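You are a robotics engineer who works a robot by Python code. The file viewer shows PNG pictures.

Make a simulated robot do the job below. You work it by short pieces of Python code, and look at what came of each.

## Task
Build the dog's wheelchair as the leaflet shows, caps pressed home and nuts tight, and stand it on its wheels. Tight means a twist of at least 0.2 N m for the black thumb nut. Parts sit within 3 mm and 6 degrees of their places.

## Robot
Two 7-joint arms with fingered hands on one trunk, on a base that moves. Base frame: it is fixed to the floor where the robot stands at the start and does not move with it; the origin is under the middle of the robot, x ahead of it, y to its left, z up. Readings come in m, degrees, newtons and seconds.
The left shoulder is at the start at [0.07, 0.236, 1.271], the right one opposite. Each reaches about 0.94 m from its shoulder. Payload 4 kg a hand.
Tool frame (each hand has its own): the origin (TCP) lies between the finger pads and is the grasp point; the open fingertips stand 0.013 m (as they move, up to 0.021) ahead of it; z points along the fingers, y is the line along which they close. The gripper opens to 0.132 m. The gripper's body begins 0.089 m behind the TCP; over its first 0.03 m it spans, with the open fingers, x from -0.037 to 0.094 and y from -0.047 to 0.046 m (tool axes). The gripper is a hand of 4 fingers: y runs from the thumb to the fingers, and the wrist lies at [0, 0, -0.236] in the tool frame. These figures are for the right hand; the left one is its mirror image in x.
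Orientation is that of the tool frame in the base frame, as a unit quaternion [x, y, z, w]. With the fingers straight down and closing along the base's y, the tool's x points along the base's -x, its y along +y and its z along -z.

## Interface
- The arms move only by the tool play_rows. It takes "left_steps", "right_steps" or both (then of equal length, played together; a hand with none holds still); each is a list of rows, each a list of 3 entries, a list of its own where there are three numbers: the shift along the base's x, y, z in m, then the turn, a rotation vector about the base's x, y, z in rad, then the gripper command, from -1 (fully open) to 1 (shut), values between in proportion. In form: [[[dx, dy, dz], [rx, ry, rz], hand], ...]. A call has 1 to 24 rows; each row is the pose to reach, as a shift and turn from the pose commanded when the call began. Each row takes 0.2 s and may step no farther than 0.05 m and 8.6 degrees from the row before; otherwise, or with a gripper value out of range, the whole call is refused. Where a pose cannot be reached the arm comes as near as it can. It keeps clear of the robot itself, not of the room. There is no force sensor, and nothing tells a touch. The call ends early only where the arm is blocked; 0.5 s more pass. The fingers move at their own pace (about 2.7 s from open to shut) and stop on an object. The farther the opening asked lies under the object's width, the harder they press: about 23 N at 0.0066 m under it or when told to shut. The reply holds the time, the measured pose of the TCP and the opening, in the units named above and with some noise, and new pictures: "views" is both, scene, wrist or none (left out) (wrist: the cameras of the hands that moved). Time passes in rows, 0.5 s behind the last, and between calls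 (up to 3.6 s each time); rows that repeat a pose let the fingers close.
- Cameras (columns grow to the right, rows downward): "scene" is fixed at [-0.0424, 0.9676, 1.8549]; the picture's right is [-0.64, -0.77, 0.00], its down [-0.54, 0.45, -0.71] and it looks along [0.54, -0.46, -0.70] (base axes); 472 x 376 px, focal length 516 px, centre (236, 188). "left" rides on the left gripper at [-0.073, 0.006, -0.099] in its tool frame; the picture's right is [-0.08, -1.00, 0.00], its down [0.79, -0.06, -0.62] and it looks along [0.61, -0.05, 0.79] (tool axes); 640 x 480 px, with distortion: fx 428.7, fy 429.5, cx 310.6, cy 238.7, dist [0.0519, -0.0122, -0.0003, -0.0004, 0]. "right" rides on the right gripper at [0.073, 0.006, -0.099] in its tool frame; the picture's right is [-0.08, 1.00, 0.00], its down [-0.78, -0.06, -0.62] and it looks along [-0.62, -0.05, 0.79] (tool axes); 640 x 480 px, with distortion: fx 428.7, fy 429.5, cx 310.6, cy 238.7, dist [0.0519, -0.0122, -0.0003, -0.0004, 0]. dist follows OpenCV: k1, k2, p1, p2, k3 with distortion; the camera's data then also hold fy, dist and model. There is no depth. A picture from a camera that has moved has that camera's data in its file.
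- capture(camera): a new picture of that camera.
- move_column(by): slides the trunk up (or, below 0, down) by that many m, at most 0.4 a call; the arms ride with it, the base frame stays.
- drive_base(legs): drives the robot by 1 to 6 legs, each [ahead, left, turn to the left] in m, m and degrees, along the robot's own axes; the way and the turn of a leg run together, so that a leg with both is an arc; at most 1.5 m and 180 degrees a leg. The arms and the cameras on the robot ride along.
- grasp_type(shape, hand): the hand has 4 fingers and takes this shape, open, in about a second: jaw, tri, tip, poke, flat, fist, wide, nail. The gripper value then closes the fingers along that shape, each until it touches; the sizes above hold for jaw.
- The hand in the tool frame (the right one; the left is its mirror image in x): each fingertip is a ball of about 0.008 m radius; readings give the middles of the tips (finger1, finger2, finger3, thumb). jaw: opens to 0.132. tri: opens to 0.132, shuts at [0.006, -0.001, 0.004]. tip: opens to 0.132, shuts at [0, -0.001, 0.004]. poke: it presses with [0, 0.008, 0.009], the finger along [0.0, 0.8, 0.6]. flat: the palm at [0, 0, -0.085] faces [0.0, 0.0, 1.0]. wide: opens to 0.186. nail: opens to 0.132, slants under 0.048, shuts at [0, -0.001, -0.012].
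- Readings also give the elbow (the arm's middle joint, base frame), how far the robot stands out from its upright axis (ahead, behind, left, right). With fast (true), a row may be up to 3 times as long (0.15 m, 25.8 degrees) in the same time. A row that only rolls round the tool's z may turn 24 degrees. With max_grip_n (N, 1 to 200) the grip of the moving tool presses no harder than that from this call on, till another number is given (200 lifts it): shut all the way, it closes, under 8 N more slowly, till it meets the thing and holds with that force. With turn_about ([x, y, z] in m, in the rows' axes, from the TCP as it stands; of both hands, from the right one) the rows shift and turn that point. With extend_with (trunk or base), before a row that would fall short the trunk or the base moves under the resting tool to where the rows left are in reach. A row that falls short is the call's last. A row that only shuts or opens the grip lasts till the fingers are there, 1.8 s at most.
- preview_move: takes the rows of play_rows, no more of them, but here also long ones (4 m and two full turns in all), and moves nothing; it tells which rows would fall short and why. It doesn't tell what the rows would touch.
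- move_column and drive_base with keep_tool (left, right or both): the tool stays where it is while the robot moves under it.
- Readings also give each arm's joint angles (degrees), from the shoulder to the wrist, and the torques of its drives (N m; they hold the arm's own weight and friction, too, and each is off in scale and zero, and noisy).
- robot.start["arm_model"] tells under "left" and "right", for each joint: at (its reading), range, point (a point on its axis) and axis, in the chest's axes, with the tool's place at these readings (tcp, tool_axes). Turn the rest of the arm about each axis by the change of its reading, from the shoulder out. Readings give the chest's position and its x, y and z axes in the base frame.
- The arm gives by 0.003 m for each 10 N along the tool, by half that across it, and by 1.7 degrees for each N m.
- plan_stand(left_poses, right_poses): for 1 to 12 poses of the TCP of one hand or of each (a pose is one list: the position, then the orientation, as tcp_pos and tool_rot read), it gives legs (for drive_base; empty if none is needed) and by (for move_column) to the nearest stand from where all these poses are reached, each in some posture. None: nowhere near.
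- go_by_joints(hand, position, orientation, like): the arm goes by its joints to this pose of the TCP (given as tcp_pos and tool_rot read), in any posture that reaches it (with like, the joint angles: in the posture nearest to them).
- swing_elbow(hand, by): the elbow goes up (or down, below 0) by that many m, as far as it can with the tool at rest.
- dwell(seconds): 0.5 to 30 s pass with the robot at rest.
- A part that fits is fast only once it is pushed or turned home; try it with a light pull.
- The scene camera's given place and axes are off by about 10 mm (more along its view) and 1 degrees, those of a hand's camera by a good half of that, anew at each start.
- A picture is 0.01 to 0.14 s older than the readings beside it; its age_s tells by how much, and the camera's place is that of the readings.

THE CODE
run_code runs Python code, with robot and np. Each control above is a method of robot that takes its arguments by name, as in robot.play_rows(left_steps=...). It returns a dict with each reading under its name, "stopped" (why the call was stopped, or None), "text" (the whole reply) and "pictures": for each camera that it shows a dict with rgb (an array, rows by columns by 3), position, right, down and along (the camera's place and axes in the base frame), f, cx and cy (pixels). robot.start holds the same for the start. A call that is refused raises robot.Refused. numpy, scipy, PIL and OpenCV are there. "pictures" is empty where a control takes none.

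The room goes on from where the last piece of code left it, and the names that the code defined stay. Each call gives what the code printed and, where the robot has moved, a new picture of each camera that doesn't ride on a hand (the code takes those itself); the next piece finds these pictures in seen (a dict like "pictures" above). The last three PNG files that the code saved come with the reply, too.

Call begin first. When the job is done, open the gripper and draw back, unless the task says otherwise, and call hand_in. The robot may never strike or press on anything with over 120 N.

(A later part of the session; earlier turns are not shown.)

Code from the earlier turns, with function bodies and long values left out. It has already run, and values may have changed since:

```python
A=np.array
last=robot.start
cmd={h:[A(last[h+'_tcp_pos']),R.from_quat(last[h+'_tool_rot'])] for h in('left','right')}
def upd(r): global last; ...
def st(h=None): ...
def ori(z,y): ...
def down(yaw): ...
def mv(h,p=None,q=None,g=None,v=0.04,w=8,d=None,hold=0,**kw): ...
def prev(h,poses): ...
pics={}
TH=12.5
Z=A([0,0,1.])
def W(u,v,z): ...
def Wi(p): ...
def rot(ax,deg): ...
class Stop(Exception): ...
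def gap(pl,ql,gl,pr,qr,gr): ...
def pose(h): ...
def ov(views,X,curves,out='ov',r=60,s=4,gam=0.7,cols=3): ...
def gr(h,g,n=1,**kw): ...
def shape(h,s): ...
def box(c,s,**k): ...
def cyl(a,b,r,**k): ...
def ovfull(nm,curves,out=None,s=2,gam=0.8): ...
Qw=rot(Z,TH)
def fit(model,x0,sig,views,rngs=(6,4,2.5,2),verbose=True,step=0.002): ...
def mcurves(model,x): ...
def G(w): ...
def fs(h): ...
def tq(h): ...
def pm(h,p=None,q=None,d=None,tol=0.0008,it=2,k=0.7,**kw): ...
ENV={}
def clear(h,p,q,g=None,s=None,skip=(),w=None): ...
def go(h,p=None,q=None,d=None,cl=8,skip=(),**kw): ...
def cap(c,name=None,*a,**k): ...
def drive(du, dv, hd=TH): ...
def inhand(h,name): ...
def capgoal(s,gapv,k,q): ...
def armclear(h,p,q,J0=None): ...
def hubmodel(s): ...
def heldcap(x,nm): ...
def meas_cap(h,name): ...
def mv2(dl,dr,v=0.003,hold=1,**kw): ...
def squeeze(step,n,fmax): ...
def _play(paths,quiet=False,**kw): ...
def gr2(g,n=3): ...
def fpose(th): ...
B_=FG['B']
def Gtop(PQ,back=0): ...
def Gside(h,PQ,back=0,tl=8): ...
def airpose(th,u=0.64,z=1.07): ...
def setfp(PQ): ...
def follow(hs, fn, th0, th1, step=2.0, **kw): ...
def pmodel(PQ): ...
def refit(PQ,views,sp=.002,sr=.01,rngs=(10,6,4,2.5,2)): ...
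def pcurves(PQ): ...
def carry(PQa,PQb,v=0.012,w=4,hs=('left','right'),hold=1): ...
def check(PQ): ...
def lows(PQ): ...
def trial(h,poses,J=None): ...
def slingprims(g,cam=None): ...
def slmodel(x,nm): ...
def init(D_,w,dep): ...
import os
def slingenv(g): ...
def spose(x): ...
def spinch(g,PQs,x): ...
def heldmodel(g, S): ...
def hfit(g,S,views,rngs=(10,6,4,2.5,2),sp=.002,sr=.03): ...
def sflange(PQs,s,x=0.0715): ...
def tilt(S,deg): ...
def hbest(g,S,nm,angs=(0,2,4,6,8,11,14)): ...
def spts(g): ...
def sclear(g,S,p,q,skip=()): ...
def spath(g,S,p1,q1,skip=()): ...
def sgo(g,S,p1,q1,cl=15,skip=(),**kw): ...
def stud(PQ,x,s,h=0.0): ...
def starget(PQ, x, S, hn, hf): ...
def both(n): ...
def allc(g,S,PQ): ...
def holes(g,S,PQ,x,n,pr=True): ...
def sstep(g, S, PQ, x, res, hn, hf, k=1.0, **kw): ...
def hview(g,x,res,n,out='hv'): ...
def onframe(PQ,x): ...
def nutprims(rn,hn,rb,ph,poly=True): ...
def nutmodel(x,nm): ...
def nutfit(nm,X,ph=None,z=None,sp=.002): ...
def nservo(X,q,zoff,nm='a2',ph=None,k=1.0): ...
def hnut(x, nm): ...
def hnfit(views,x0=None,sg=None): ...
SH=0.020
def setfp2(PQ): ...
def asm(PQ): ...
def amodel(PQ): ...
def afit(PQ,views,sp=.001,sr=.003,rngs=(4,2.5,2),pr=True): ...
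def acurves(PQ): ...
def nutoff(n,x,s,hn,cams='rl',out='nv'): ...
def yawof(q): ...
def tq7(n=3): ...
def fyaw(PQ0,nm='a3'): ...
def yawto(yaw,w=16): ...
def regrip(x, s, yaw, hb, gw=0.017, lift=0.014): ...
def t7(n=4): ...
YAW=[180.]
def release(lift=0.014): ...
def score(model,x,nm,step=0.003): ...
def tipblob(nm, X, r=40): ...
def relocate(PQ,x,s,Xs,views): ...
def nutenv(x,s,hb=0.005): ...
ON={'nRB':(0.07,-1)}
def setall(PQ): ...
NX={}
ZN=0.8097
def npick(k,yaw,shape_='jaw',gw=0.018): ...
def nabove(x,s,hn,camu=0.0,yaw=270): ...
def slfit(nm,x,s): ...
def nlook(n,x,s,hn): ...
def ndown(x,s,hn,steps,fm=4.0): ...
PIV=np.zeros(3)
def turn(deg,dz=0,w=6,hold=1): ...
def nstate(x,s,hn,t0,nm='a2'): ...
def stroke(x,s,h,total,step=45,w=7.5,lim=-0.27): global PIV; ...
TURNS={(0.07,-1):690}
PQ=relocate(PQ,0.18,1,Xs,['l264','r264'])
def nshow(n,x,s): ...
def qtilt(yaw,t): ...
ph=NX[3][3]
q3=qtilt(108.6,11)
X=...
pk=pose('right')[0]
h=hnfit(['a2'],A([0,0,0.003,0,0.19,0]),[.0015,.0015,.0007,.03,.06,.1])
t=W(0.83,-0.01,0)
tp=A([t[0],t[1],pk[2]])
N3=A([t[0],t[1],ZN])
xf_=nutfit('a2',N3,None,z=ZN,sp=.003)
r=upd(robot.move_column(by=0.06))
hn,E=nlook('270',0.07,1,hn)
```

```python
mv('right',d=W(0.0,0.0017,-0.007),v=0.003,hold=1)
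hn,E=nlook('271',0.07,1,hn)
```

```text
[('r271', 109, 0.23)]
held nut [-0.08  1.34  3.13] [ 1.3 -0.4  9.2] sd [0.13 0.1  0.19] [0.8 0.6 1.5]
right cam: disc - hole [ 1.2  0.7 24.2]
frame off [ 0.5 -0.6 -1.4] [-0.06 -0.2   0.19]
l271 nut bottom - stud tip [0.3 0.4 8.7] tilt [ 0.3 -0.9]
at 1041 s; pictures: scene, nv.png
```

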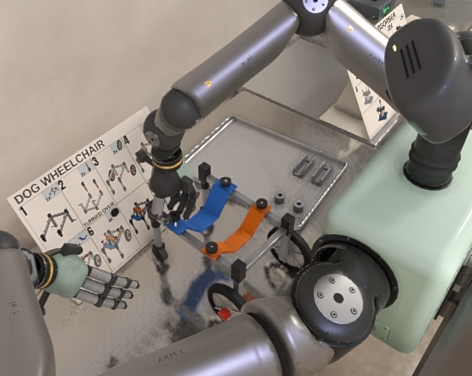

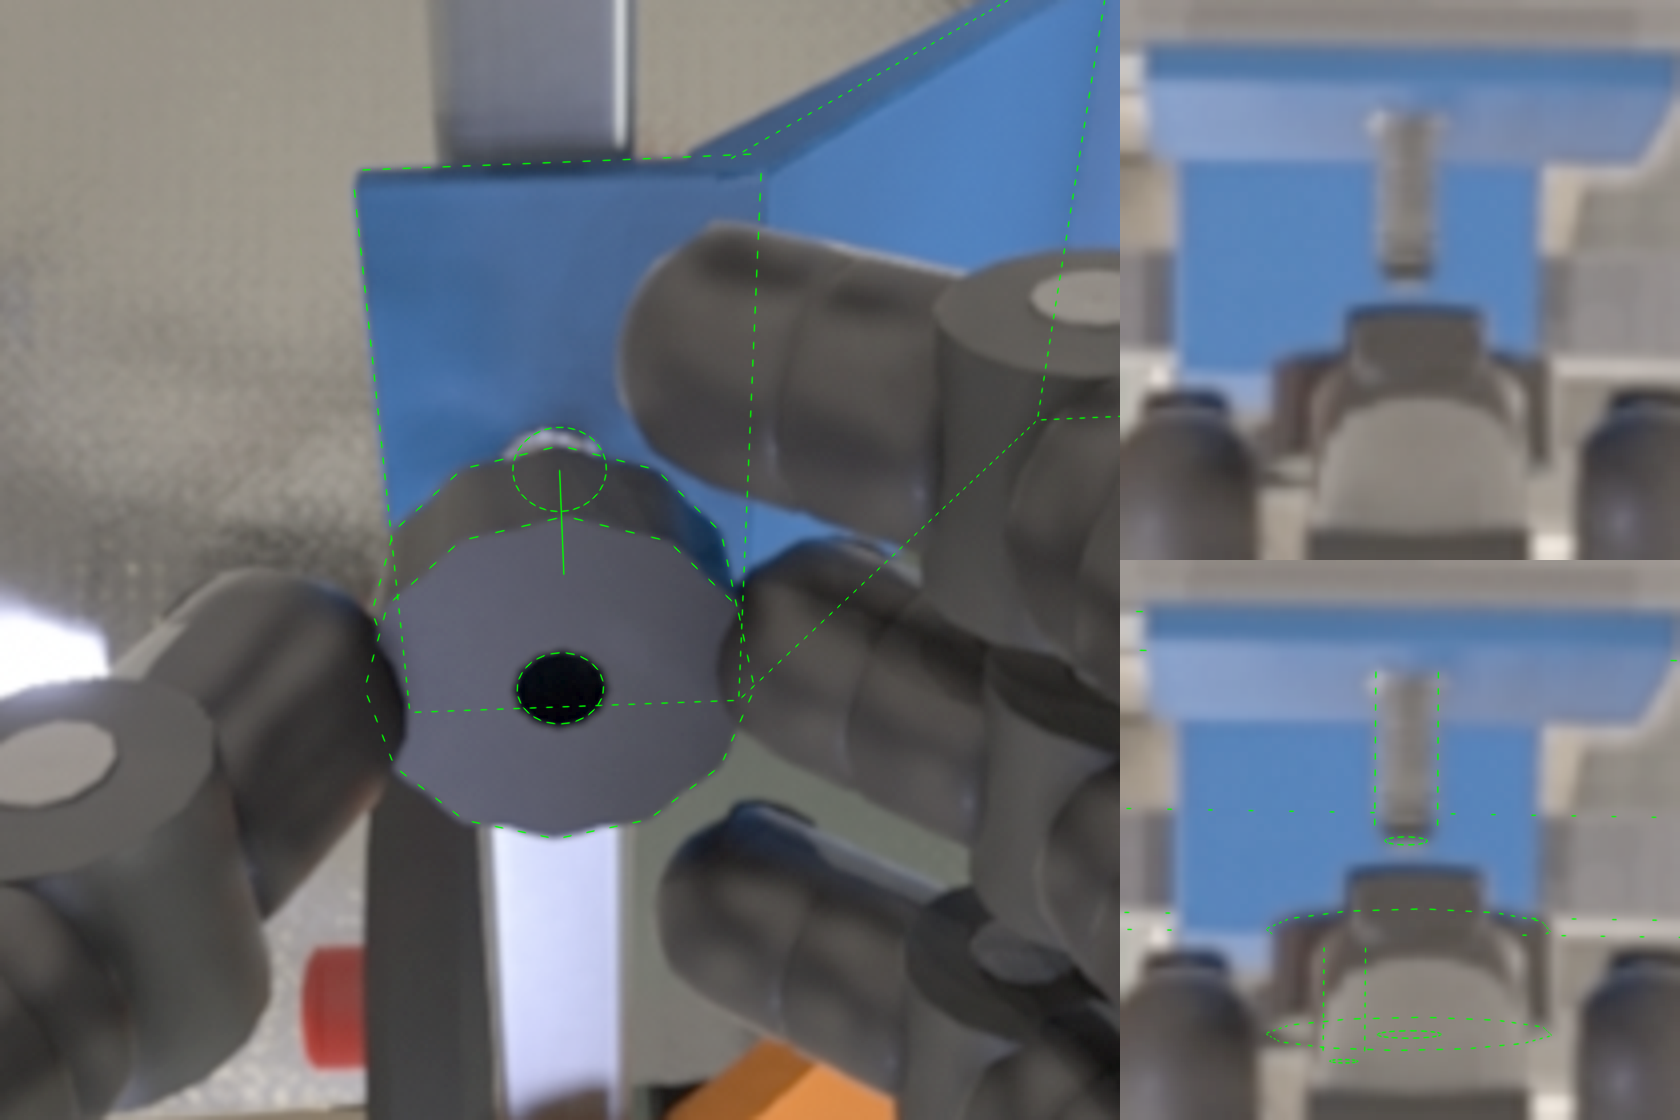

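```python
mv('right',d=W(-0.0005,0.0004,-0.002),v=0.003,hold=1)
hn,E=nlook('272',0.07,1,hn);os.replace('nv.png','nv0.png')
if abs(E['l'][0])<0.0012:
    h,t0=ndown(0.07,1,hn,[.001,.001,.0015,.0015,.002,.002,.002,.002,.001,.001,.001,.001,.001])
    h,E=nlook('273',0.07,1,h)
    h=nstate(0.07,1,h,t0)
```

```text
[('r272', 109, 0.25)]
held nut [-0.04  0.7   3.13] [ 1.3 -0.4  8.9] sd [0.13 0.1  0.19] [0.8 0.6 1.5]
right cam: disc - hole [ 0.8  2.4 21.4]
frame off [ 0.5 -0.6 -1.5] [-0.06 -0.19  0.18]
l272 nut bottom - stud tip [0.2 2.4 6.8] tilt [ 0.4 -0.9]
0 over flange 21.3 lag [ 2.3 -0.9  1.3] F [0. 0. 0.] nut [0.  1.2 3.1] [ 1.8 -0.3  8.8]
1 over flange 20.6 lag [ 1.8 -1.1  1.6] F [-0.7  0.  -0.3] nut [-0.   1.1  3. ] [ 1.5 -0.5  8.8]
2 over flange 18.1 lag [ 2.2 -0.3  0.6] F [-0.7  0.2  2.1] nut [-0.1  1.1  3. ] [ 1.4 -1.8  8.6]
3 over flange 17.4 lag [1.6 0.5 1.5] F [-0.9  0.1  1.2] nut [-0.   1.3  3. ] [ 1.4 -1.2  8.6]
4 over flange 15.6 lag [2.2 1.1 1.6] F [-0.6  1.6 -0.4] nut [0.2 1.5 3. ] [ 1.2 -2.7  8.5]
5 over flange 14.8 lag [2.2 0.3 2.9] F [-0.2  1.3 -0.6] nut [0.2 1.6 3. ] [ 1.3 -1.4  8.4]
6 over flange 11.6 lag [ 2.1 -0.1  1.6] F [-0.7  1.2 -0.5] nut [0.1 1.4 2.9] [ 1.6 -0.7  8.1]
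7 over flange 10.2 lag [1.1 0.5 2.2] F [-1.3  1.1  0.5] nut [-0.   2.1  3. ] [ 1.7 -1.2  8.7]
8 over flange 8.1 lag [ 1.5 -0.5  1.1] F [ 0.3  0.5 -1.6] nut [-0.1  1.1  3. ] [ 1.1 -0.2  8.3]
9 over flange 8.0 lag [ 2.7 -1.2  2.1] F [ 0.3  1.6 -1.1] nut [-0.8  1.3  2.8] [ 0.8 -0.9  8.8]
10 over flange 5.4 lag [ 2.4 -0.4  0.4] F [ 0.4  2.5 -3.3] nut [-1.3  0.9  2.9] [ 1.3 -1.1  8.4]
11 over flange 5.2 lag [ 2.5 -0.2  1.2] F [ 0.2  1.7 -2.6] nut [-1.6  0.9  2.8] [ 1.4 -1.2  8.5]
12 over flange 6.0 lag [2.  0.1 3. ] F [ 0.1  1.8 -4.4] nut [-2.3  0.7  2.8] [ 1.9 -1.2  7.4]
[('r273', 85, 0.58)]
held nut [-2.35  0.68  2.83] [ 2.1 -1.3  7.2] sd [0.17 0.15 0.2 ] [1.  0.8 2.1]
right cam: disc - hole [-1.1  2.1  6.2]
frame off [ 0.7 -0.6 -1.5] [-0.08 -0.18  0.2 ]
l273 nut bottom - stud tip [-1.1  2.1 -8.3] tilt [ 1.2 -1.6]
yaw 270 J7 -83 over 6.3 xy [-0.7  2.2] lagz 3.0 Fz -4.4 t7 -0.14 nut [-2.3  0.7  2.8] 6.7 w 0.0179 proud -0.8
at 1052 s; pictures: scene, nv0.png, nv.png
```

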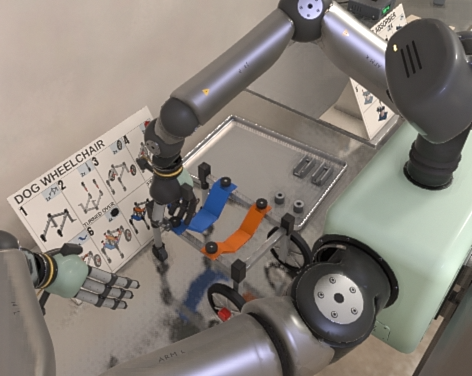

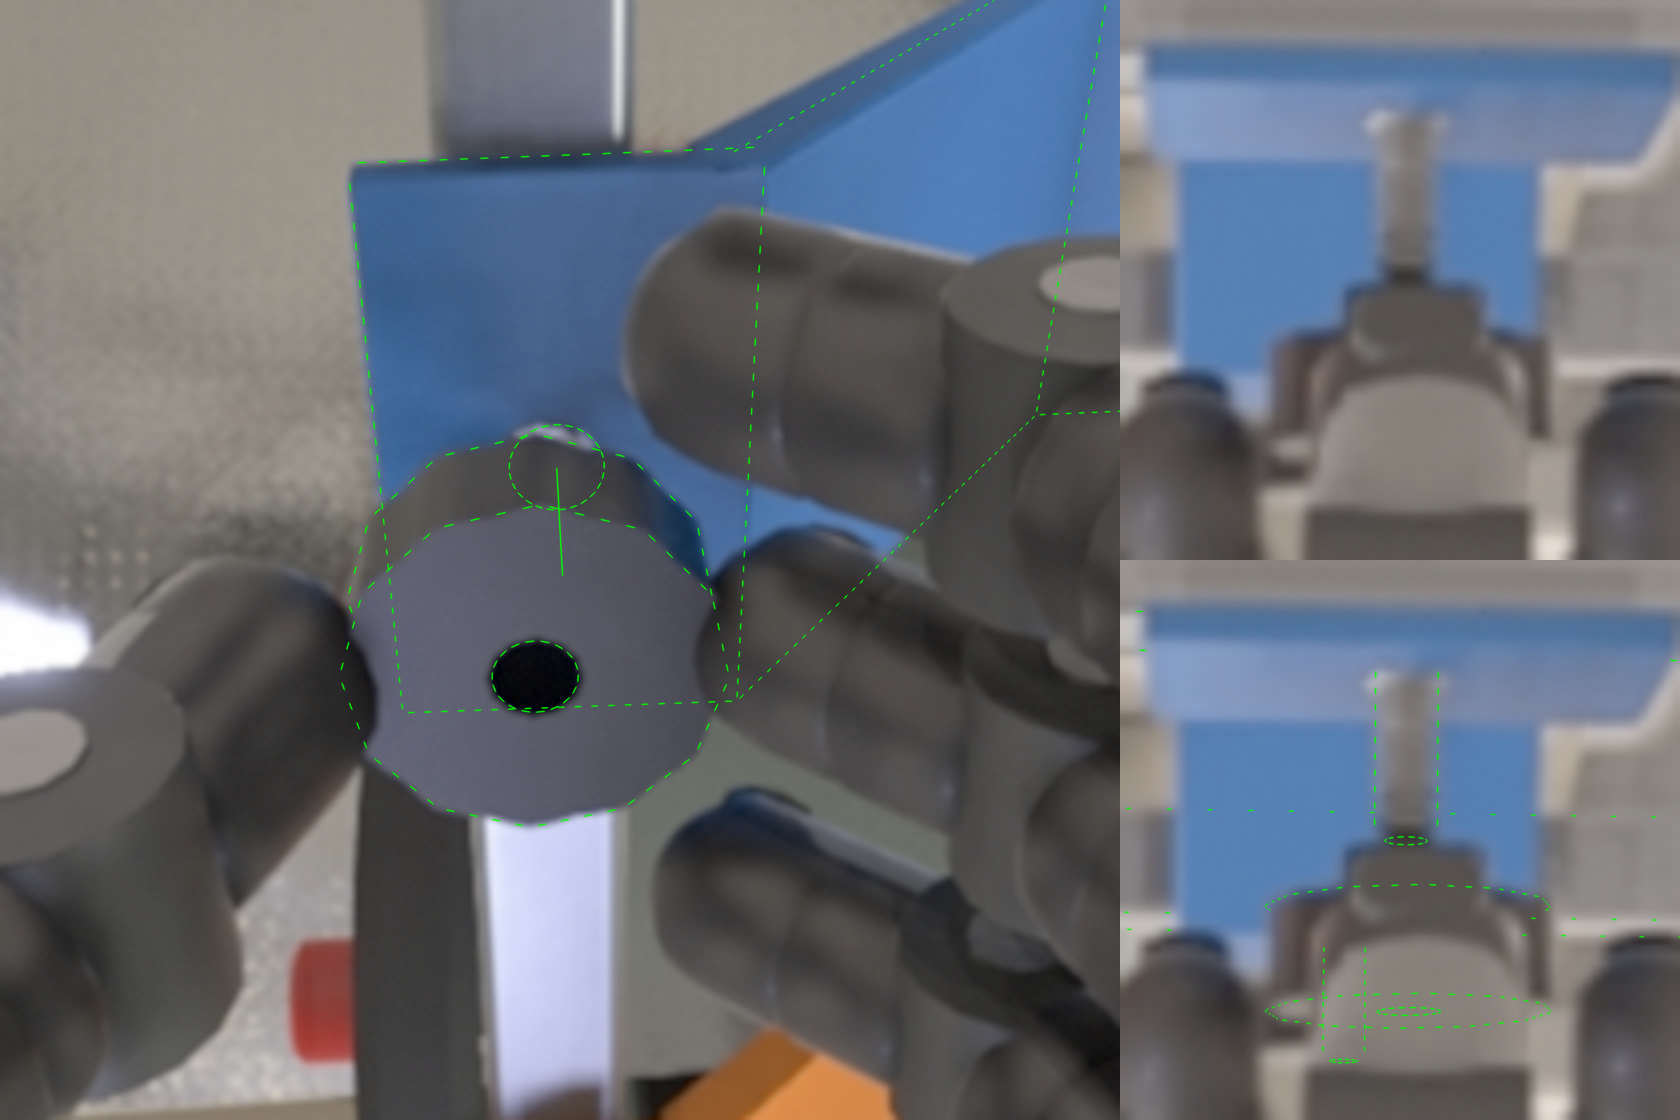

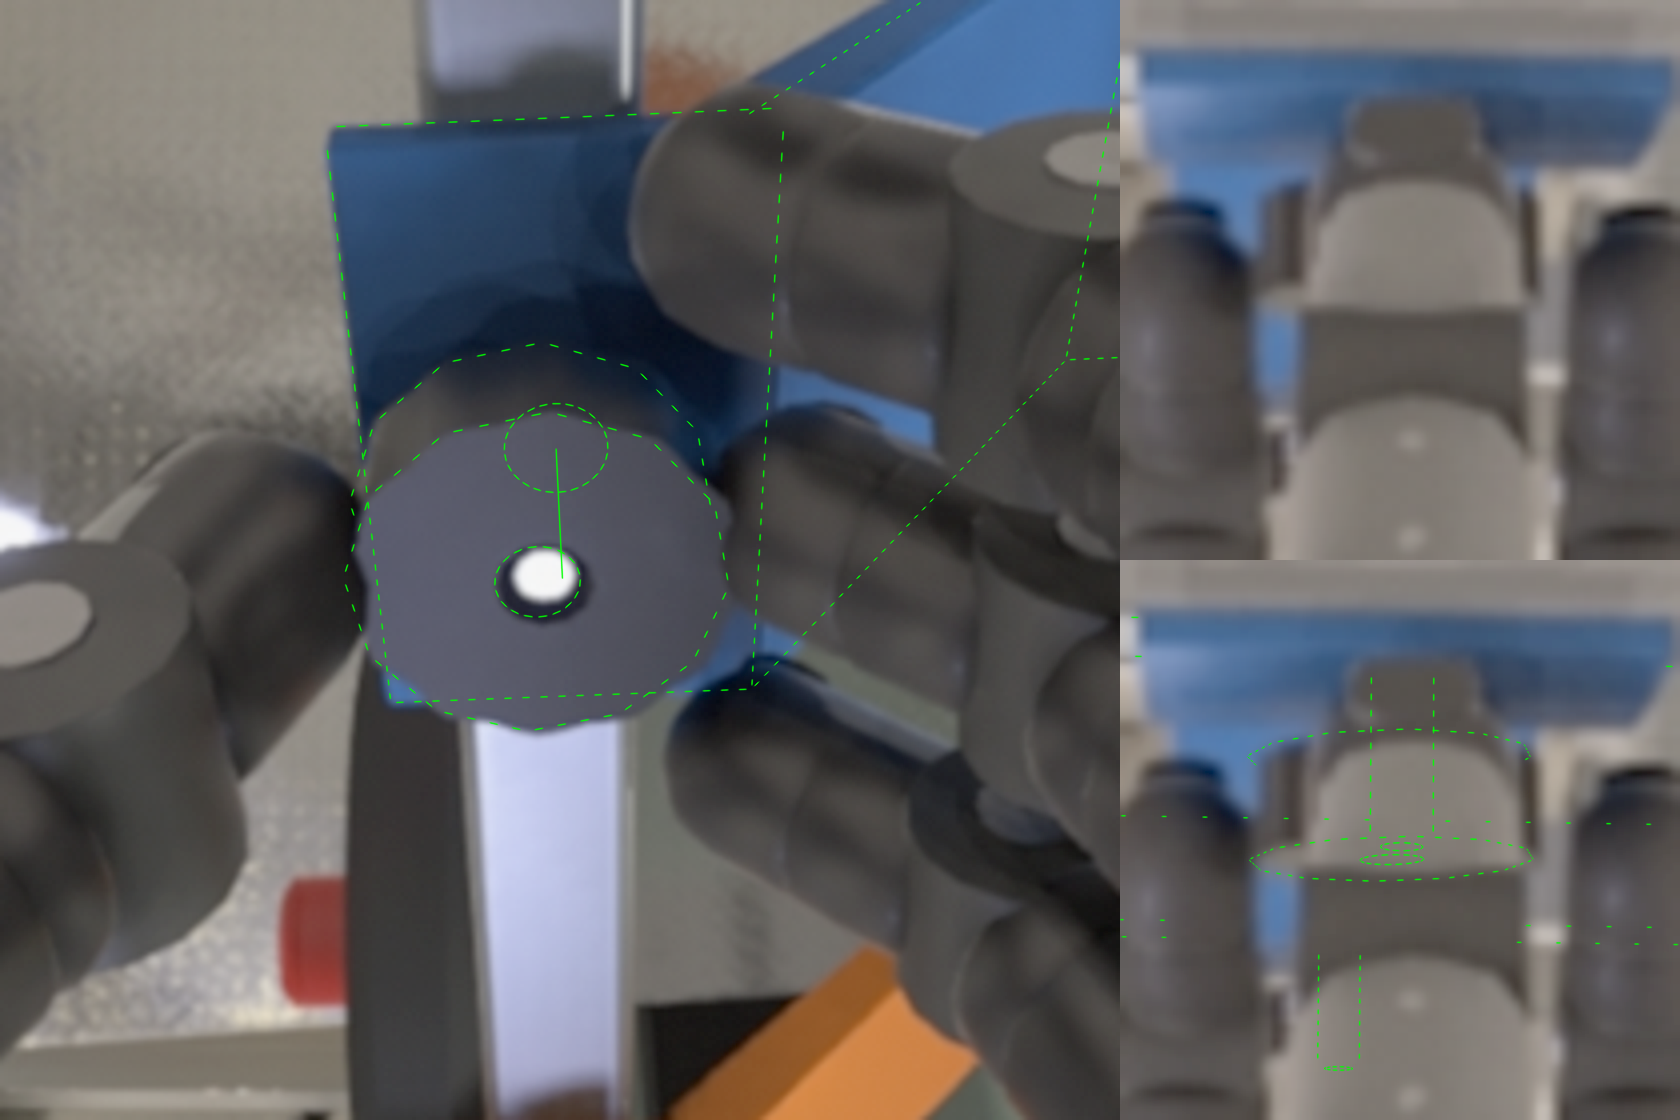

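```python
mv('right',d=Z*0.0008,v=0.002)
h=A([-0.0006,0.0007,0.0008,0,0,h[5]])
print(min(clear('right',cmd['right'][0],down(y+TH))['frame'] for y in range(45,271,10)))
h=stroke(0.07,1,h,225)
release();ON['nLB']=(0.07,1);yawto(180);both('274')
Xs,sc,uv=tipblob('r274',stud(PQ,.07,1,SH));print(sc,Wi(Xs-stud(PQ,.07,1,SH))*1000)
PQ=relocate(PQ,0.07,1,Xs,['l274','r274']);setall(PQ)
nshow('274',0.07,1);ovfull('l274',acurves(PQ),s=1.5)
```

```text
0.003278479200077908
yaw 225 J7 -43 over 7.4 xy [-0.1  1.8] lagz 1.4 Fz 1.5 t7 -0.05 nut [-1.   1.   0.8] 10.3 w 0.0178 proud -1.1
yaw 180 J7 -3 over 6.5 xy [-0.   2.1] lagz 0.6 Fz 3.2 t7 -0.14 nut [-1.1  0.7  0.7] 11.5 w 0.0178 proud -0.9
yaw 135 J7 42 over 7.9 xy [-0.2  0.9] lagz 2.0 Fz 4.2 t7 -0.03 nut [-1.1  0.6  0.7] 16.2 w 0.0177 proud -0.9
stop
52.32588906334972 [-0.0399  1.6328  0.    ]
frame at [[0.7142, 0.2758], [0.7221, 0.4456], [0.6043, 0.2809], [0.6122, 0.4507]] z [np.float64(0.9782), np.float64(0.9783), np.float64(0.9774), np.float64(0.9775)]
at 1062 s; pictures: scene, nv.png, o_l274.png
```

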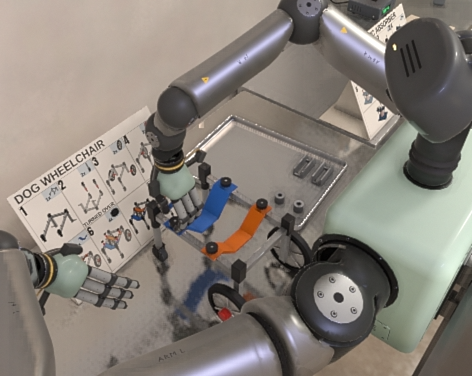

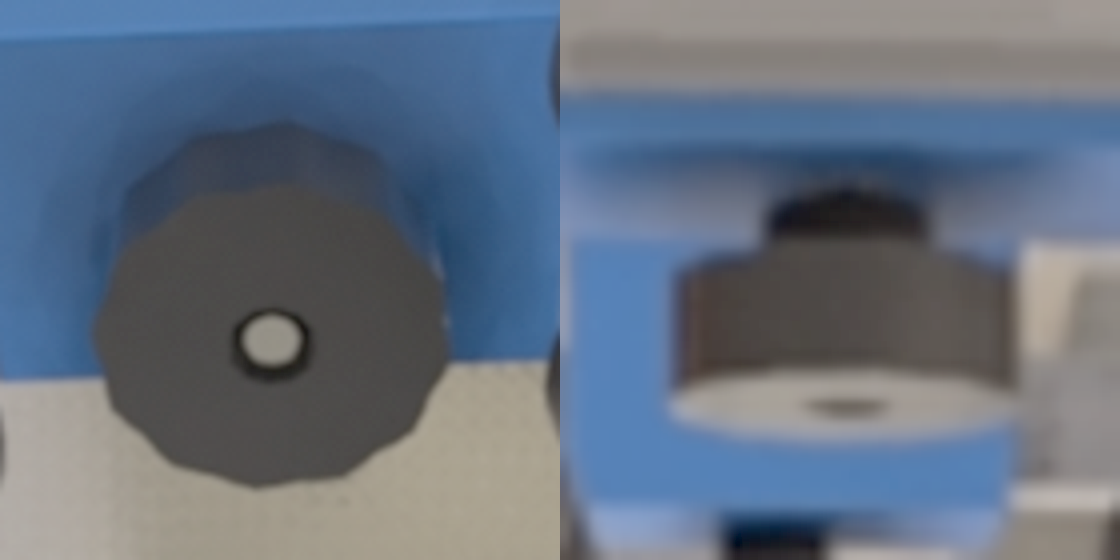

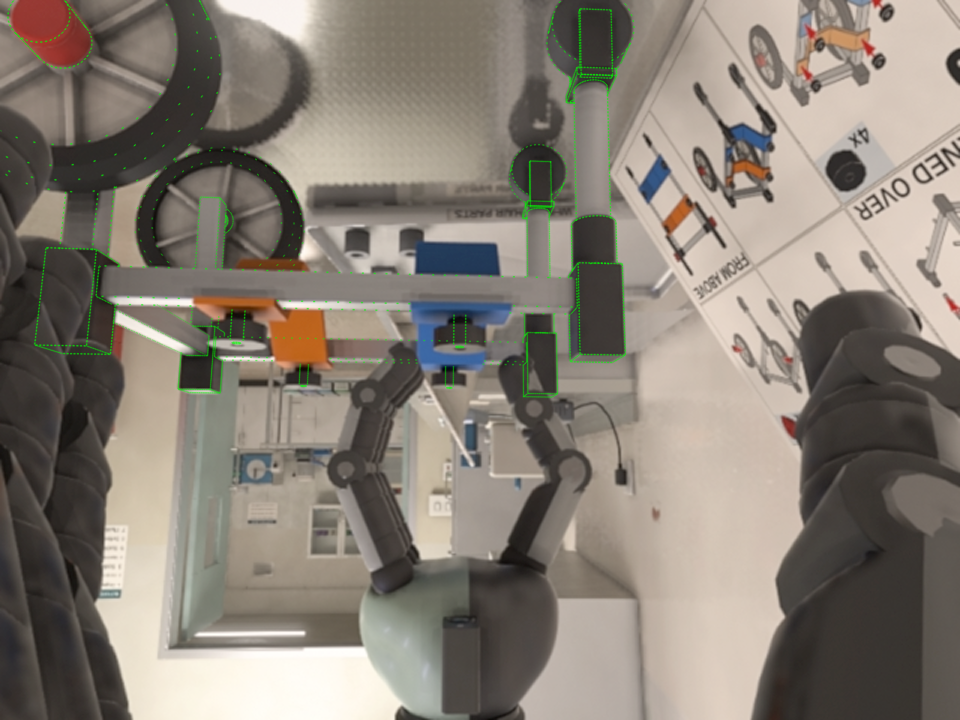

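```python
def Gblock(PQ,xb,back=0,tl=46):
    P,Q=PQ;t=np.radians(tl);q=ori([0,-np.cos(t),np.sin(t)],[1,0,0])
    return P+Q.apply(A([xb,B_,0.0115])-q.apply([0,0.0003,0.0045+back])),Q*q
print(Wi(cmd['left'][1].apply([0,1,0])),Wi(cmd['left'][1].apply(Z)))
for xb in(0.255,0.0):
    p,q=Gblock(PQ,xb);print(Wi(p),Wi(q.apply([0,1,0])),Wi(q.apply(Z)),{k:round(v*1000,1) for k,v in clear('left',p,q,g=G(0.036)).items() if v<0.04})
    trial('left',[Gblock(PQ,xb,0.07),(p,q)])
    print(prev('left',[Gblock(PQ,xb,0.07),(p,q)])['text'][:10])
    for x,s in((.07,1),(.18,1),(.07,-1),(.18,-1)):
        print('   ',x,s,round(min(gap(p,q,G(0.02),stud(PQ,x,s,0.02+dz),down(y+TH),G(0.038)) for y in range(30,331,15) for dz in(0,0.014))*1000))
blocks={'b':([box([xx,ss*B_,0.012],[0.0224,0.0224,0.024]) for xx in(0,0.255) for ss in(-1,1)],*PQ)}
ENV['blk']=blocks['b']
for x in(0.07,0.18):print([(y,round(clear('right',stud(PQ,x,1,0.0195),down(y+TH),g=G(0.036))['blk']*1000)) for y in range(0,360,30)])
del ENV['blk']
```

```text
[-0.997   0.0571 -0.0516] [ 0.0005 -0.6657 -0.7462]
[0.5376 0.4573 0.9935] [-0.9989  0.0466 -0.0072] [-0.0271 -0.6936 -0.7199] {'frame': np.float64(4.6), 'orange': np.float64(21.6), 'nLO': np.float64(18.6)}
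left [0.5395 0.5059 1.0439] e 0.013 [ 105.   82. -105.  143.  -48.   21.  -22.] nLO 48.4
left [0.5376 0.4573 0.9935] e 0.003 [  96.   71. -110.  143.  -39.    7.  -23.] nLO -13.9
left hand would fall short: row 1, 2 (row 1: joint 4 at its end (1 is at the shoulder); short by 0.008 m and 0.0 degrees; another posture of the arm reaches the last pose; with extend_with the robot looks for a place from which the rows are in reach)
left fingertips at the last pose, as now bent (base frame): [[0.351, 0.561, 0.973], [0.354, 0.545, 0.989], [0.357, 0.528, 1.005], [0.502, 0.571, 0.991]]
left hand 
    0.07 1 57
    0.18 1 -30
    0.07 -1 147
    0.18 -1 101
[0.7923 0.4455 0.9953] [-0.9989  0.0466 -0.0072] [-0.0271 -0.6936 -0.7199] {'frame': np.float64(0.7), 'blue': np.float64(6.2), 'nLB': np.float64(8.5)}
left [0.7942 0.494  1.0457] e 0.000 [ 100.   48. -103.   92.  -50.   37.  -36.] nLB 48.5
left [0.7923 0.4455 0.9953] e 0.000 [  94.   43. -103.   92.  -44.   31.  -34.] nLB -12.9
every row is in reach
left fingertips at the last pose, as now bent (base frame): [[0.602, 0.605, 0.975], [0.605, 0.589, 0.991], [0.608, 0.572, 1.006], [0.753, 0.615, 0.993]]
every row 
    0.07 1 -32
    0.18 1 43
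    0.07 -1 84
    0.18 -1 124
[(0, 8), (30, 3), (60, 16), (90, 32), (120, 34), (150, 19), (180, 15), (210, 21), (240, 38), (270, 29), (300, 12), (330, 3)]
[(0, 20), (30, 26), (60, 42), (90, 34), (120, 17), (150, 8), (180, 14), (210, 8), (240, 20), (270, 37), (300, 39), (330, 24)]
at 1062 s; pictures: scene
```

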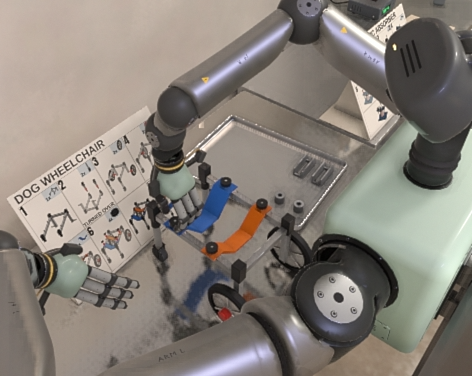

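```python
go('right',d=Z*0.02,cl=3)
r=upd(robot.move_column(by=0.08));print(r['stopped']);fs('left');fs('right')
gr('left',G(0.044))
trial('left',[Gblock(PQ,0.255,0.09),Gblock(PQ,0.255,0.0)])
go('left',*Gblock(PQ,0.255,0.09),cl=15)
pm('left',*Gblock(PQ,0.255,0.035),cl=8,it=1)
cap('left','h200',sv=False);PQl=afit(PQ,['h200'],sp=.0015,sr=.002,rngs=(10,6,4,2.5,2));ovfull('h200',acurves(PQl),s=1.5)
```

```text
None
left [0.5401 0.5198 1.0583] e 0.000 [  98.   81. -113.  140.  -43.   15.  -34.] frame 67.7
left [0.5376 0.4573 0.9935] e 0.000 [  87.   66. -118.  136.  -30.    1.  -35.] frame 4.6
left at [0.5377 0.4821 1.0189] err [-0.9  0.5  0.2] [ 0.14 -0.07  0.06] J [91.1, 72.7, -116.1, 139.1, -35.3, 5.0, -34.3]
frame off [-0.6  0.6 -0. ] [-0.01  0.24 -0.07]
at 1070 s; pictures: scene, o_h200.png
```

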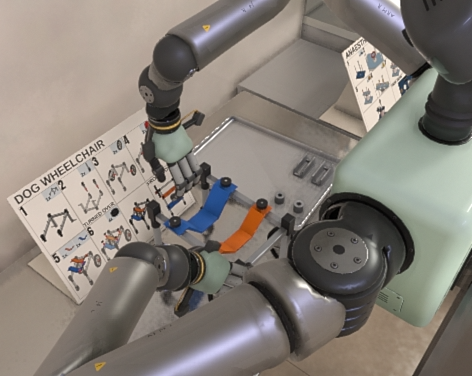

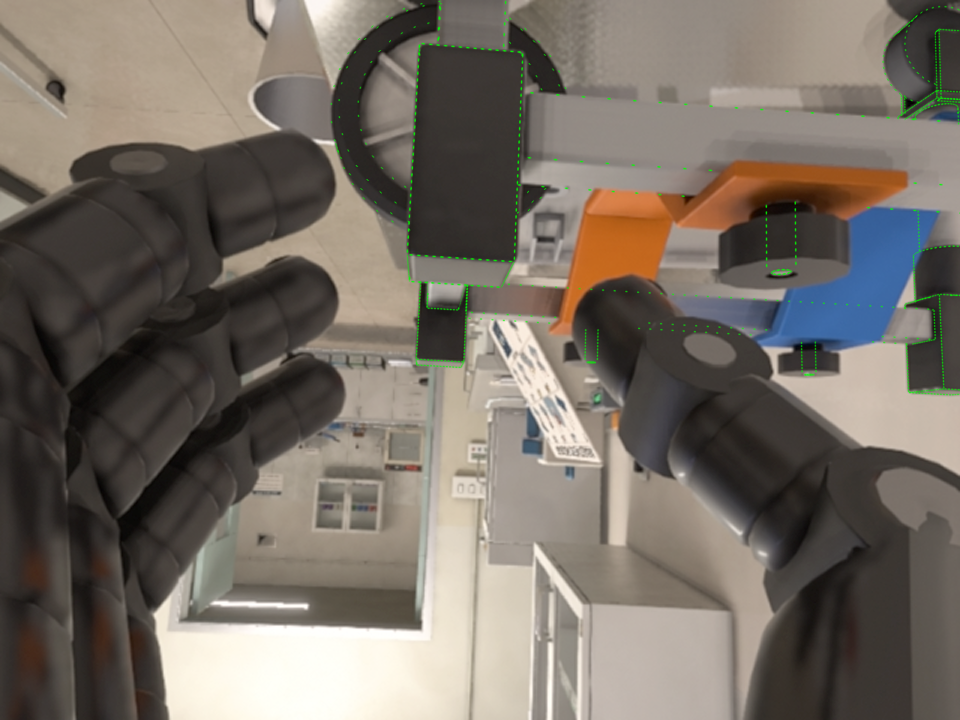

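```python
gr('left',G(0.036))
pm('left',*Gblock(PQl,0.255),cl=2,v=0.008,it=1,skip=())
gr('left',G(0.026));print(gr('left',G(0.0155),n=2),(A(last['left_fingertips'])*1000).round(1).tolist())
go('right',stud(PQ,0.07,1,0.003+0.008+0.0125+0.014),cl=5,hold=1)
both('280');Xs,sc,uv=tipblob('r280',stud(PQ,.07,1,SH));print(sc,Wi(Xs-stud(PQ,.07,1,SH))*1000)
PQ=relocate(PQ,0.07,1,Xs,['l280','r280']);setall(PQ)
ovfull('l280',acurves(PQ),s=1.5)
```

```text
left at [0.5379 0.4572 0.994 ] err [ 0.7 -0.8  0.1] [ 0.14 -0.17  0.15] J [86.3, 67.0, -116.7, 136.9, -31.0, 0.3, -34.7]
0.0194 [[-22.7, 14.7, 3.9], [-0.5, 19.5, 5.6], [22.2, 12.7, 2.2], [-0.3, -17.7, 2.9]]
53.22321257108716 [-0.5825 -0.3793  0.    ]
frame at [[0.7133, 0.2751], [0.7213, 0.445], [0.6034, 0.2803], [0.6114, 0.4502]] z [np.float64(0.9773), np.float64(0.9782), np.float64(0.9767), np.float64(0.9776)]
at 1079 s; pictures: scene, o_l280.png
```

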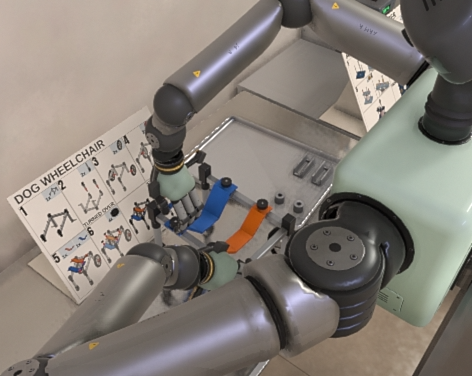

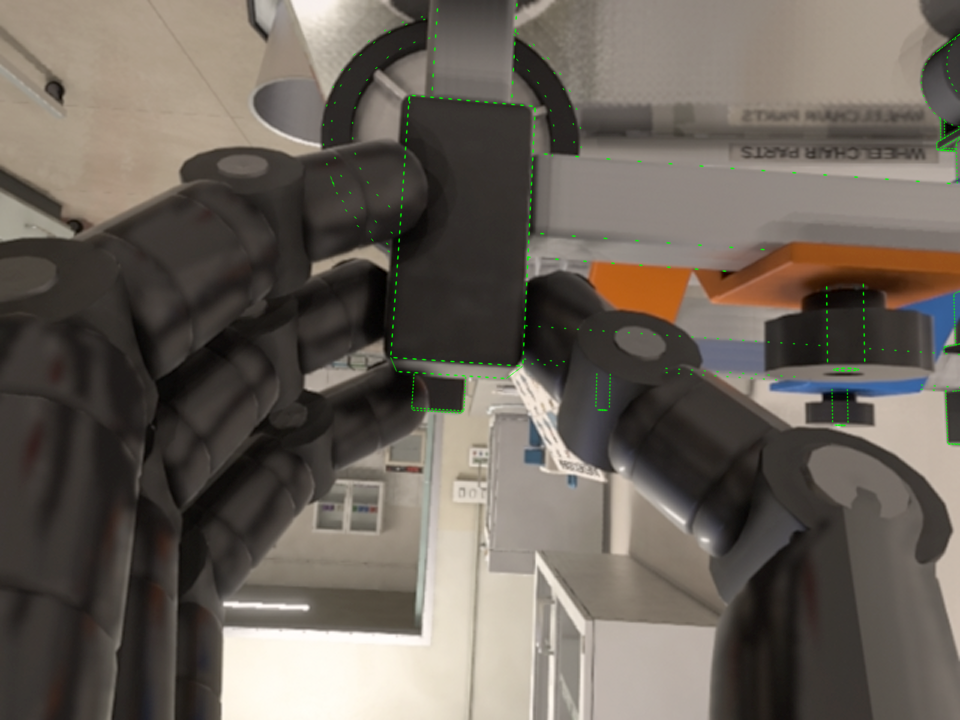

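```python
def regrip(x,s,yaw,gw=0.018,yo=0.0008):
    hb=max(0.0080-TURNS[(x,s)]/360*0.001,0.0042)
    yawto(yaw);T_=stud(PQ,x,s,SH);zb=stud(PQ,x,s,0.003+hb)[2]
    for it,(zo,k) in enumerate(((0.005,1.0),(0.0,0.7),(0.0,0.5),(0,0.5))):
        cap('right','a2',sv=False,n=2);Xs,sc,uv=tipblob('a2',T_,r=25);P,Q=pics['a2']['pose'];dy=0
        if sc<25: raise Stop('no stud tip seen %.0f'%sc)
        if it==0:
            xf_=nutfit('a2',Xs,None,z=zb,sp=.0003);dy=(np.degrees(xf_[3])-yawof(Q)+15)%30-15
        q=ori([0,0,-1],rot(Z,dy).apply(Q.apply([0,1,0])))
        d=A([Xs[0],Xs[1],zb+0.0122+zo])-q.apply([0.0,yo,0])-P
        if it>=2 and np.linalg.norm(d)<0.0009: break
        d[:2]*=k;YAW[0]+=dy
        mv('right',cmd['right'][0]+d,q*Q.inv()*cmd['right'][1],v=0.005,hold=1)
    gr('right',G(0.030));w=gr('right',G(gw),n=2)
    cap('right','a2',sv=False,n=2);P,Q=pics['a2']['pose'];Xs,sc,uv=tipblob('a2',T_,r=25);c=Q.inv().apply(A([Xs[0],Xs[1],zb+0.0099])-P)
    h=fit(hnut,[*c,0,0,0],[.0005,.0005,.0002,.01,.01,.1],['a2'],rngs=(5,3,2,1.5),step=0.001,verbose=False)
    print('regrip at yaw %.0f'%YAW[0],'last error',(Wi(d)*1000).round(1),'w',w,'nut',(h[:3]*1000).round(1),np.degrees(h[5]).round(1),'turned so far',TURNS[(x,s)]);return h
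def release(lift=0.014):
    gr('right',G(0.037));mv('right',d=Z*lift,v=0.007)
h=regrip(0.07,1,305)
h=stroke(0.07,1,h,YAW[0]-50,step=43)
```

```text
regrip at yaw 298 last error [-0.8 -0.2 -1. ] w 0.0212 nut [0.2 2.1 2. ] 1.4 turned so far 135
yaw 256 J7 -76 over 7.8 xy [-0.8 -0.2] lagz 0.8 Fz 0.2 t7 -0.01 nut [-1.5  1.7  1.9] -4.3 w 0.0209 proud -0.7
yaw 213 J7 -37 over 8.7 xy [-1.1 -0.7] lagz 1.9 Fz 2.4 t7 -0.17 nut [-1.3  1.1  1.9] -7.4 w 0.0191 proud -0.5
stop
at 1092 s; pictures: scene
```

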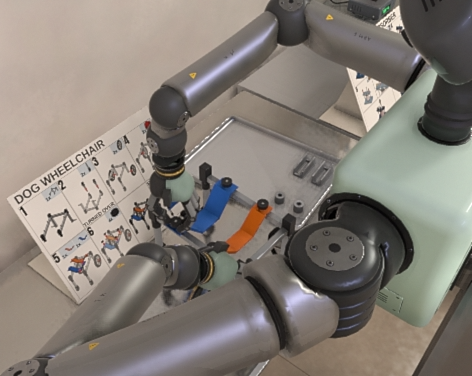

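```python
ov(['a2'],pics['a2']['pose'][0]-Z*0.005,mcurves(hnut,h),'nv0',r=130,s=3,gam=0.6)
def stroke(x,s,h,total,step=43,w=7.5,lim=-0.27,slip=13):
    global PIV
    t0=tq('right');h0=h.copy();done=0;why=None
    while done<total-1:
        d=min(step,total-done);PIV=A([h[0],h[1],0])
        ok=turn(d,dz=-0.001*d/360,w=w);YAW[0]-=d;done+=d;h=nstate(x,s,h,t0)
        if not ok: why='blocked'
        if np.degrees(h[5]-h0[5])>slip: why='slip'
        if tq('right')[6]<lim: why='torque'
        if np.hypot(*(h[:2]-h0[:2]))>0.0035: why='shift'
        if why: print('stop:',why);break
    PIV=np.zeros(3);TURNS[(x,s)]=TURNS.get((x,s),0)+done;stroke.why=why;return h
h=stroke(0.07,1,h,YAW[0]-50)
ov(['a2'],pics['a2']['pose'][0]-Z*0.005,mcurves(hnut,h),'nv',r=130,s=3,gam=0.6)
```

```text
yaw 170 J7 6 over 8.0 xy [-1.   0.1] lagz 1.2 Fz -0.4 t7 -0.16 nut [-1.2  0.8  1.8] -8.6 w 0.0191 proud -0.4
yaw 127 J7 49 over 7.7 xy [-0.4 -0.5] lagz 0.9 Fz -0.8 t7 -0.05 nut [-1.5  0.9  1.8] -8.0 w 0.0186 proud -0.2
yaw 83 J7 92 over 8.4 xy [-0.5 -1. ] lagz 1.8 Fz -1.4 t7 -0.11 nut [-1.5  1.   1.7] -6.7 w 0.0194 proud -0.2
yaw 50 J7 125 over 7.1 xy [-1.   0.6] lagz 0.5 Fz 0.3 t7 -0.14 nut [-1.5  1.6  1.7] -5.9 w 0.0184 proud -0.1
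at 1099 s; pictures: scene, nv0.png, nv.png
```

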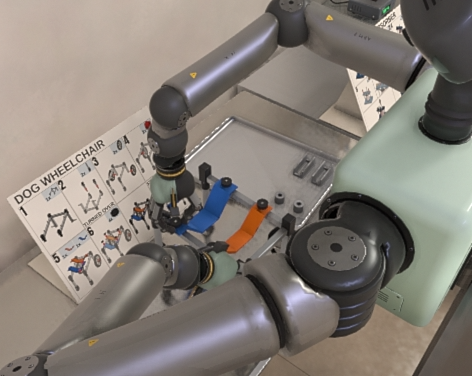

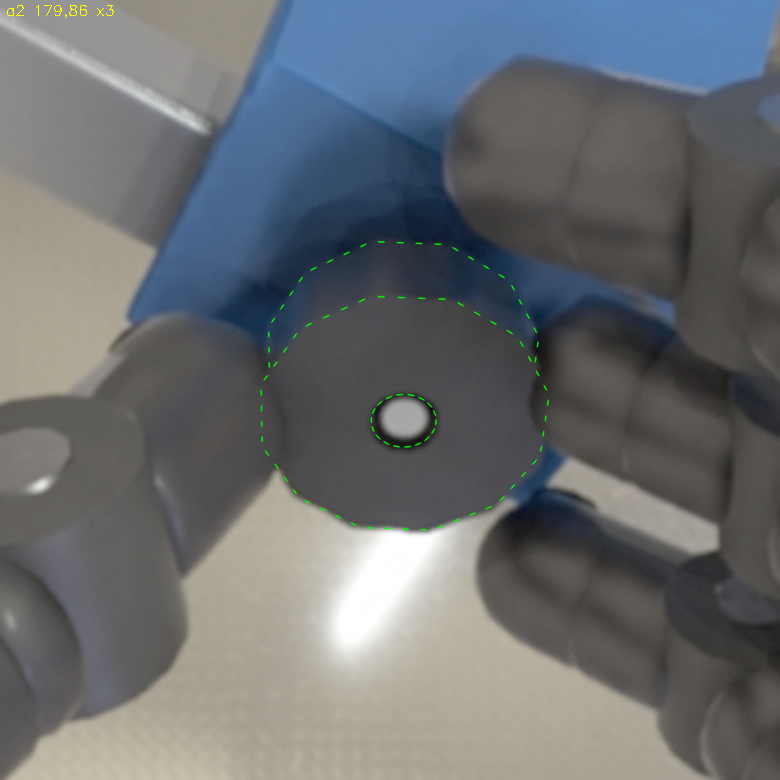

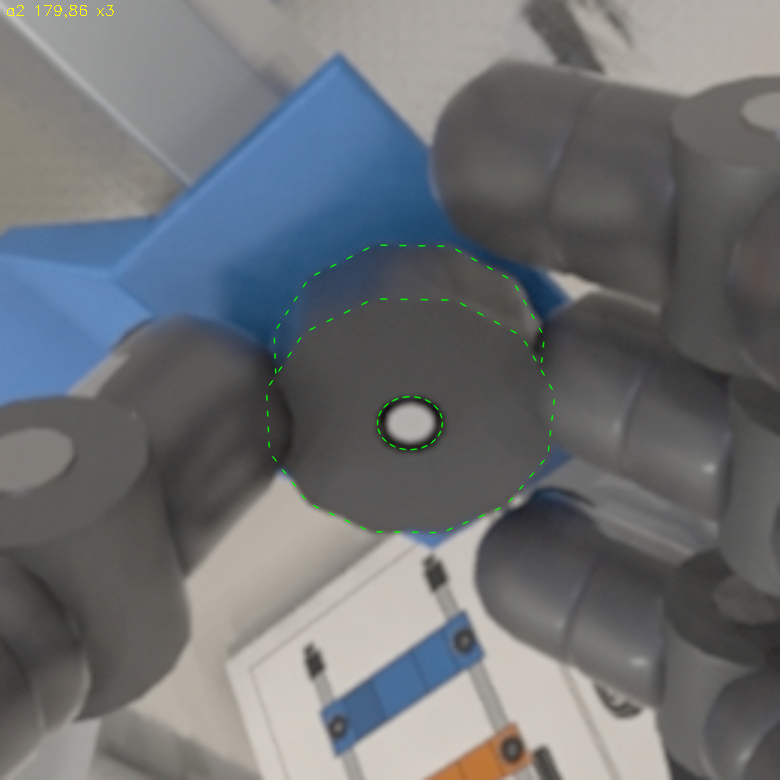

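```python
def rundown(x,s,y0,y1,n=3):
    for i in range(n):
        release();h=regrip(x,s,y0);h=stroke(x,s,h,YAW[0]-y1)
        if stroke.why in('slip','torque','blocked'):break
    ov(['a2'],pics['a2']['pose'][0]-Z*0.005,mcurves(hnut,h),'nv',r=130,s=3,gam=0.6);print(TURNS);return h
h=rundown(0.07,1,305,50,3)
```

```text
regrip at yaw 318 last error [ 0.1 -0.4 -1.2] w 0.0194 nut [0.4 2.  2.7] -1.2 turned so far 383.38907152429033
yaw 275 J7 -94 over 6.1 xy [-0.1 -0.4] lagz 1.4 Fz 0.2 t7 -0.05 nut [0.2 2.2 2.7] -1.6 w 0.0193 proud 0.4
yaw 232 J7 -56 over 5.7 xy [ 0.6 -0.8] lagz 1.1 Fz 2.3 t7 -0.07 nut [-0.1  1.8  2.7] -2.0 w 0.0196 proud 0.6
yaw 189 J7 -15 over 6.1 xy [ 1.  -0.3] lagz 1.6 Fz 2.7 t7 -0.10 nut [0.3 2.2 2.7] -1.6 w 0.0195 proud 0.6
yaw 146 J7 28 over 5.0 xy [ 0.4 -0.3] lagz 0.6 Fz 2.3 t7 -0.06 nut [-0.   2.   2.7] -1.6 w 0.0195 proud 0.8
yaw 103 J7 72 over 5.8 xy [ 0.4 -1.3] lagz 1.6 Fz 5.2 t7 -0.14 nut [-0.1  1.7  2.7] -1.5 w 0.0195 proud 0.9
yaw 60 J7 115 over 5.9 xy [ 0.1 -1.2] lagz 1.8 Fz 4.8 t7 -0.03 nut [0.  1.9 2.6] -0.9 w 0.0195 proud 1.0
yaw 50 J7 126 over 5.2 xy [ 1.4 -1.4] lagz 1.1 Fz 3.1 t7 -0.10 nut [-0.5  1.7  2.6] -0.3 w 0.0189 proud 1.2
regrip at yaw 319 last error [-0.3 -0.2 -0.6] w 0.0193 nut [0.3 1.  1. ] -0.5 turned so far 651.4457798704287
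yaw 276 J7 -96 over 6.6 xy [ 1.4 -1.3] lagz 1.0 Fz 0.7 t7 -0.18 nut [0.3 1.  0.9] 0.4 w 0.0193 proud 0.8
yaw 233 J7 -57 over 6.1 xy [ 1.3 -1.2] lagz 0.6 Fz 1.1 t7 -0.02 nut [0.5 0.6 0.9] 1.2 w 0.0206 proud 0.9
yaw 190 J7 -16 over 5.9 xy [ 0.9 -0.8] lagz 0.4 Fz 2.7 t7 -0.14 nut [0.3 1.5 0.9] 0.5 w 0.0198 proud 0.2
yaw 147 J7 28 over 5.9 xy [ 0.6 -1.3] lagz 0.5 Fz 2.5 t7 -0.13 nut [-0.1  1.2  0.8] 1.0 w 0.0195 proud 0.6
yaw 105 J7 70 over 5.9 xy [ 0.3 -1.5] lagz 0.6 Fz 1.5 t7 -0.12 nut [-0.   0.9  0.8] 0.5 w 0.0183 proud 1.1
yaw 61 J7 113 over 6.1 xy [ 0.5 -1.3] lagz 0.9 Fz 2.8 t7 -0.21 nut [0.4 0.8 0.7] 0.7 w 0.0189 proud 1.2
yaw 50 J7 125 over 6.4 xy [-0.2 -0.9] lagz 1.2 Fz 2.2 t7 -0.13 nut [0.6 0.5 0.7] 1.8 w 0.0188 proud 1.3
regrip at yaw 296 last error [-0.2 -0.6 -0.9] w 0.0193 nut [0.3 2.  1.5] -2.3 turned so far 920.6116888713457
yaw 253 J7 -74 over 5.9 xy [ 0.9 -3. ] lagz 1.3 Fz -0.1 t7 -0.09 nut [-1.   2.4  1.4] 3.1 w 0.0193 proud 1.4
yaw 210 J7 -35 over 6.4 xy [ 0.6 -1.9] lagz 1.9 Fz 3.4 t7 -0.13 nut [-2.   1.8  1.4] 10.6 w 0.0192 proud 0.8
yaw 167 J7 8 over 5.8 xy [ 0.6 -1.4] lagz 1.4 Fz 3.1 t7 -0.14 nut [-1.8  1.2  1.4] 15.0 w 0.0188 proud 0.4
stop: slip
{(0.07, -1): 690, (0.18, -1): 225, (0.18, 1): 225, (0.07, 1): np.float64(1049.6116888713457)}
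at 1173 s; pictures: scene, nv.png
```

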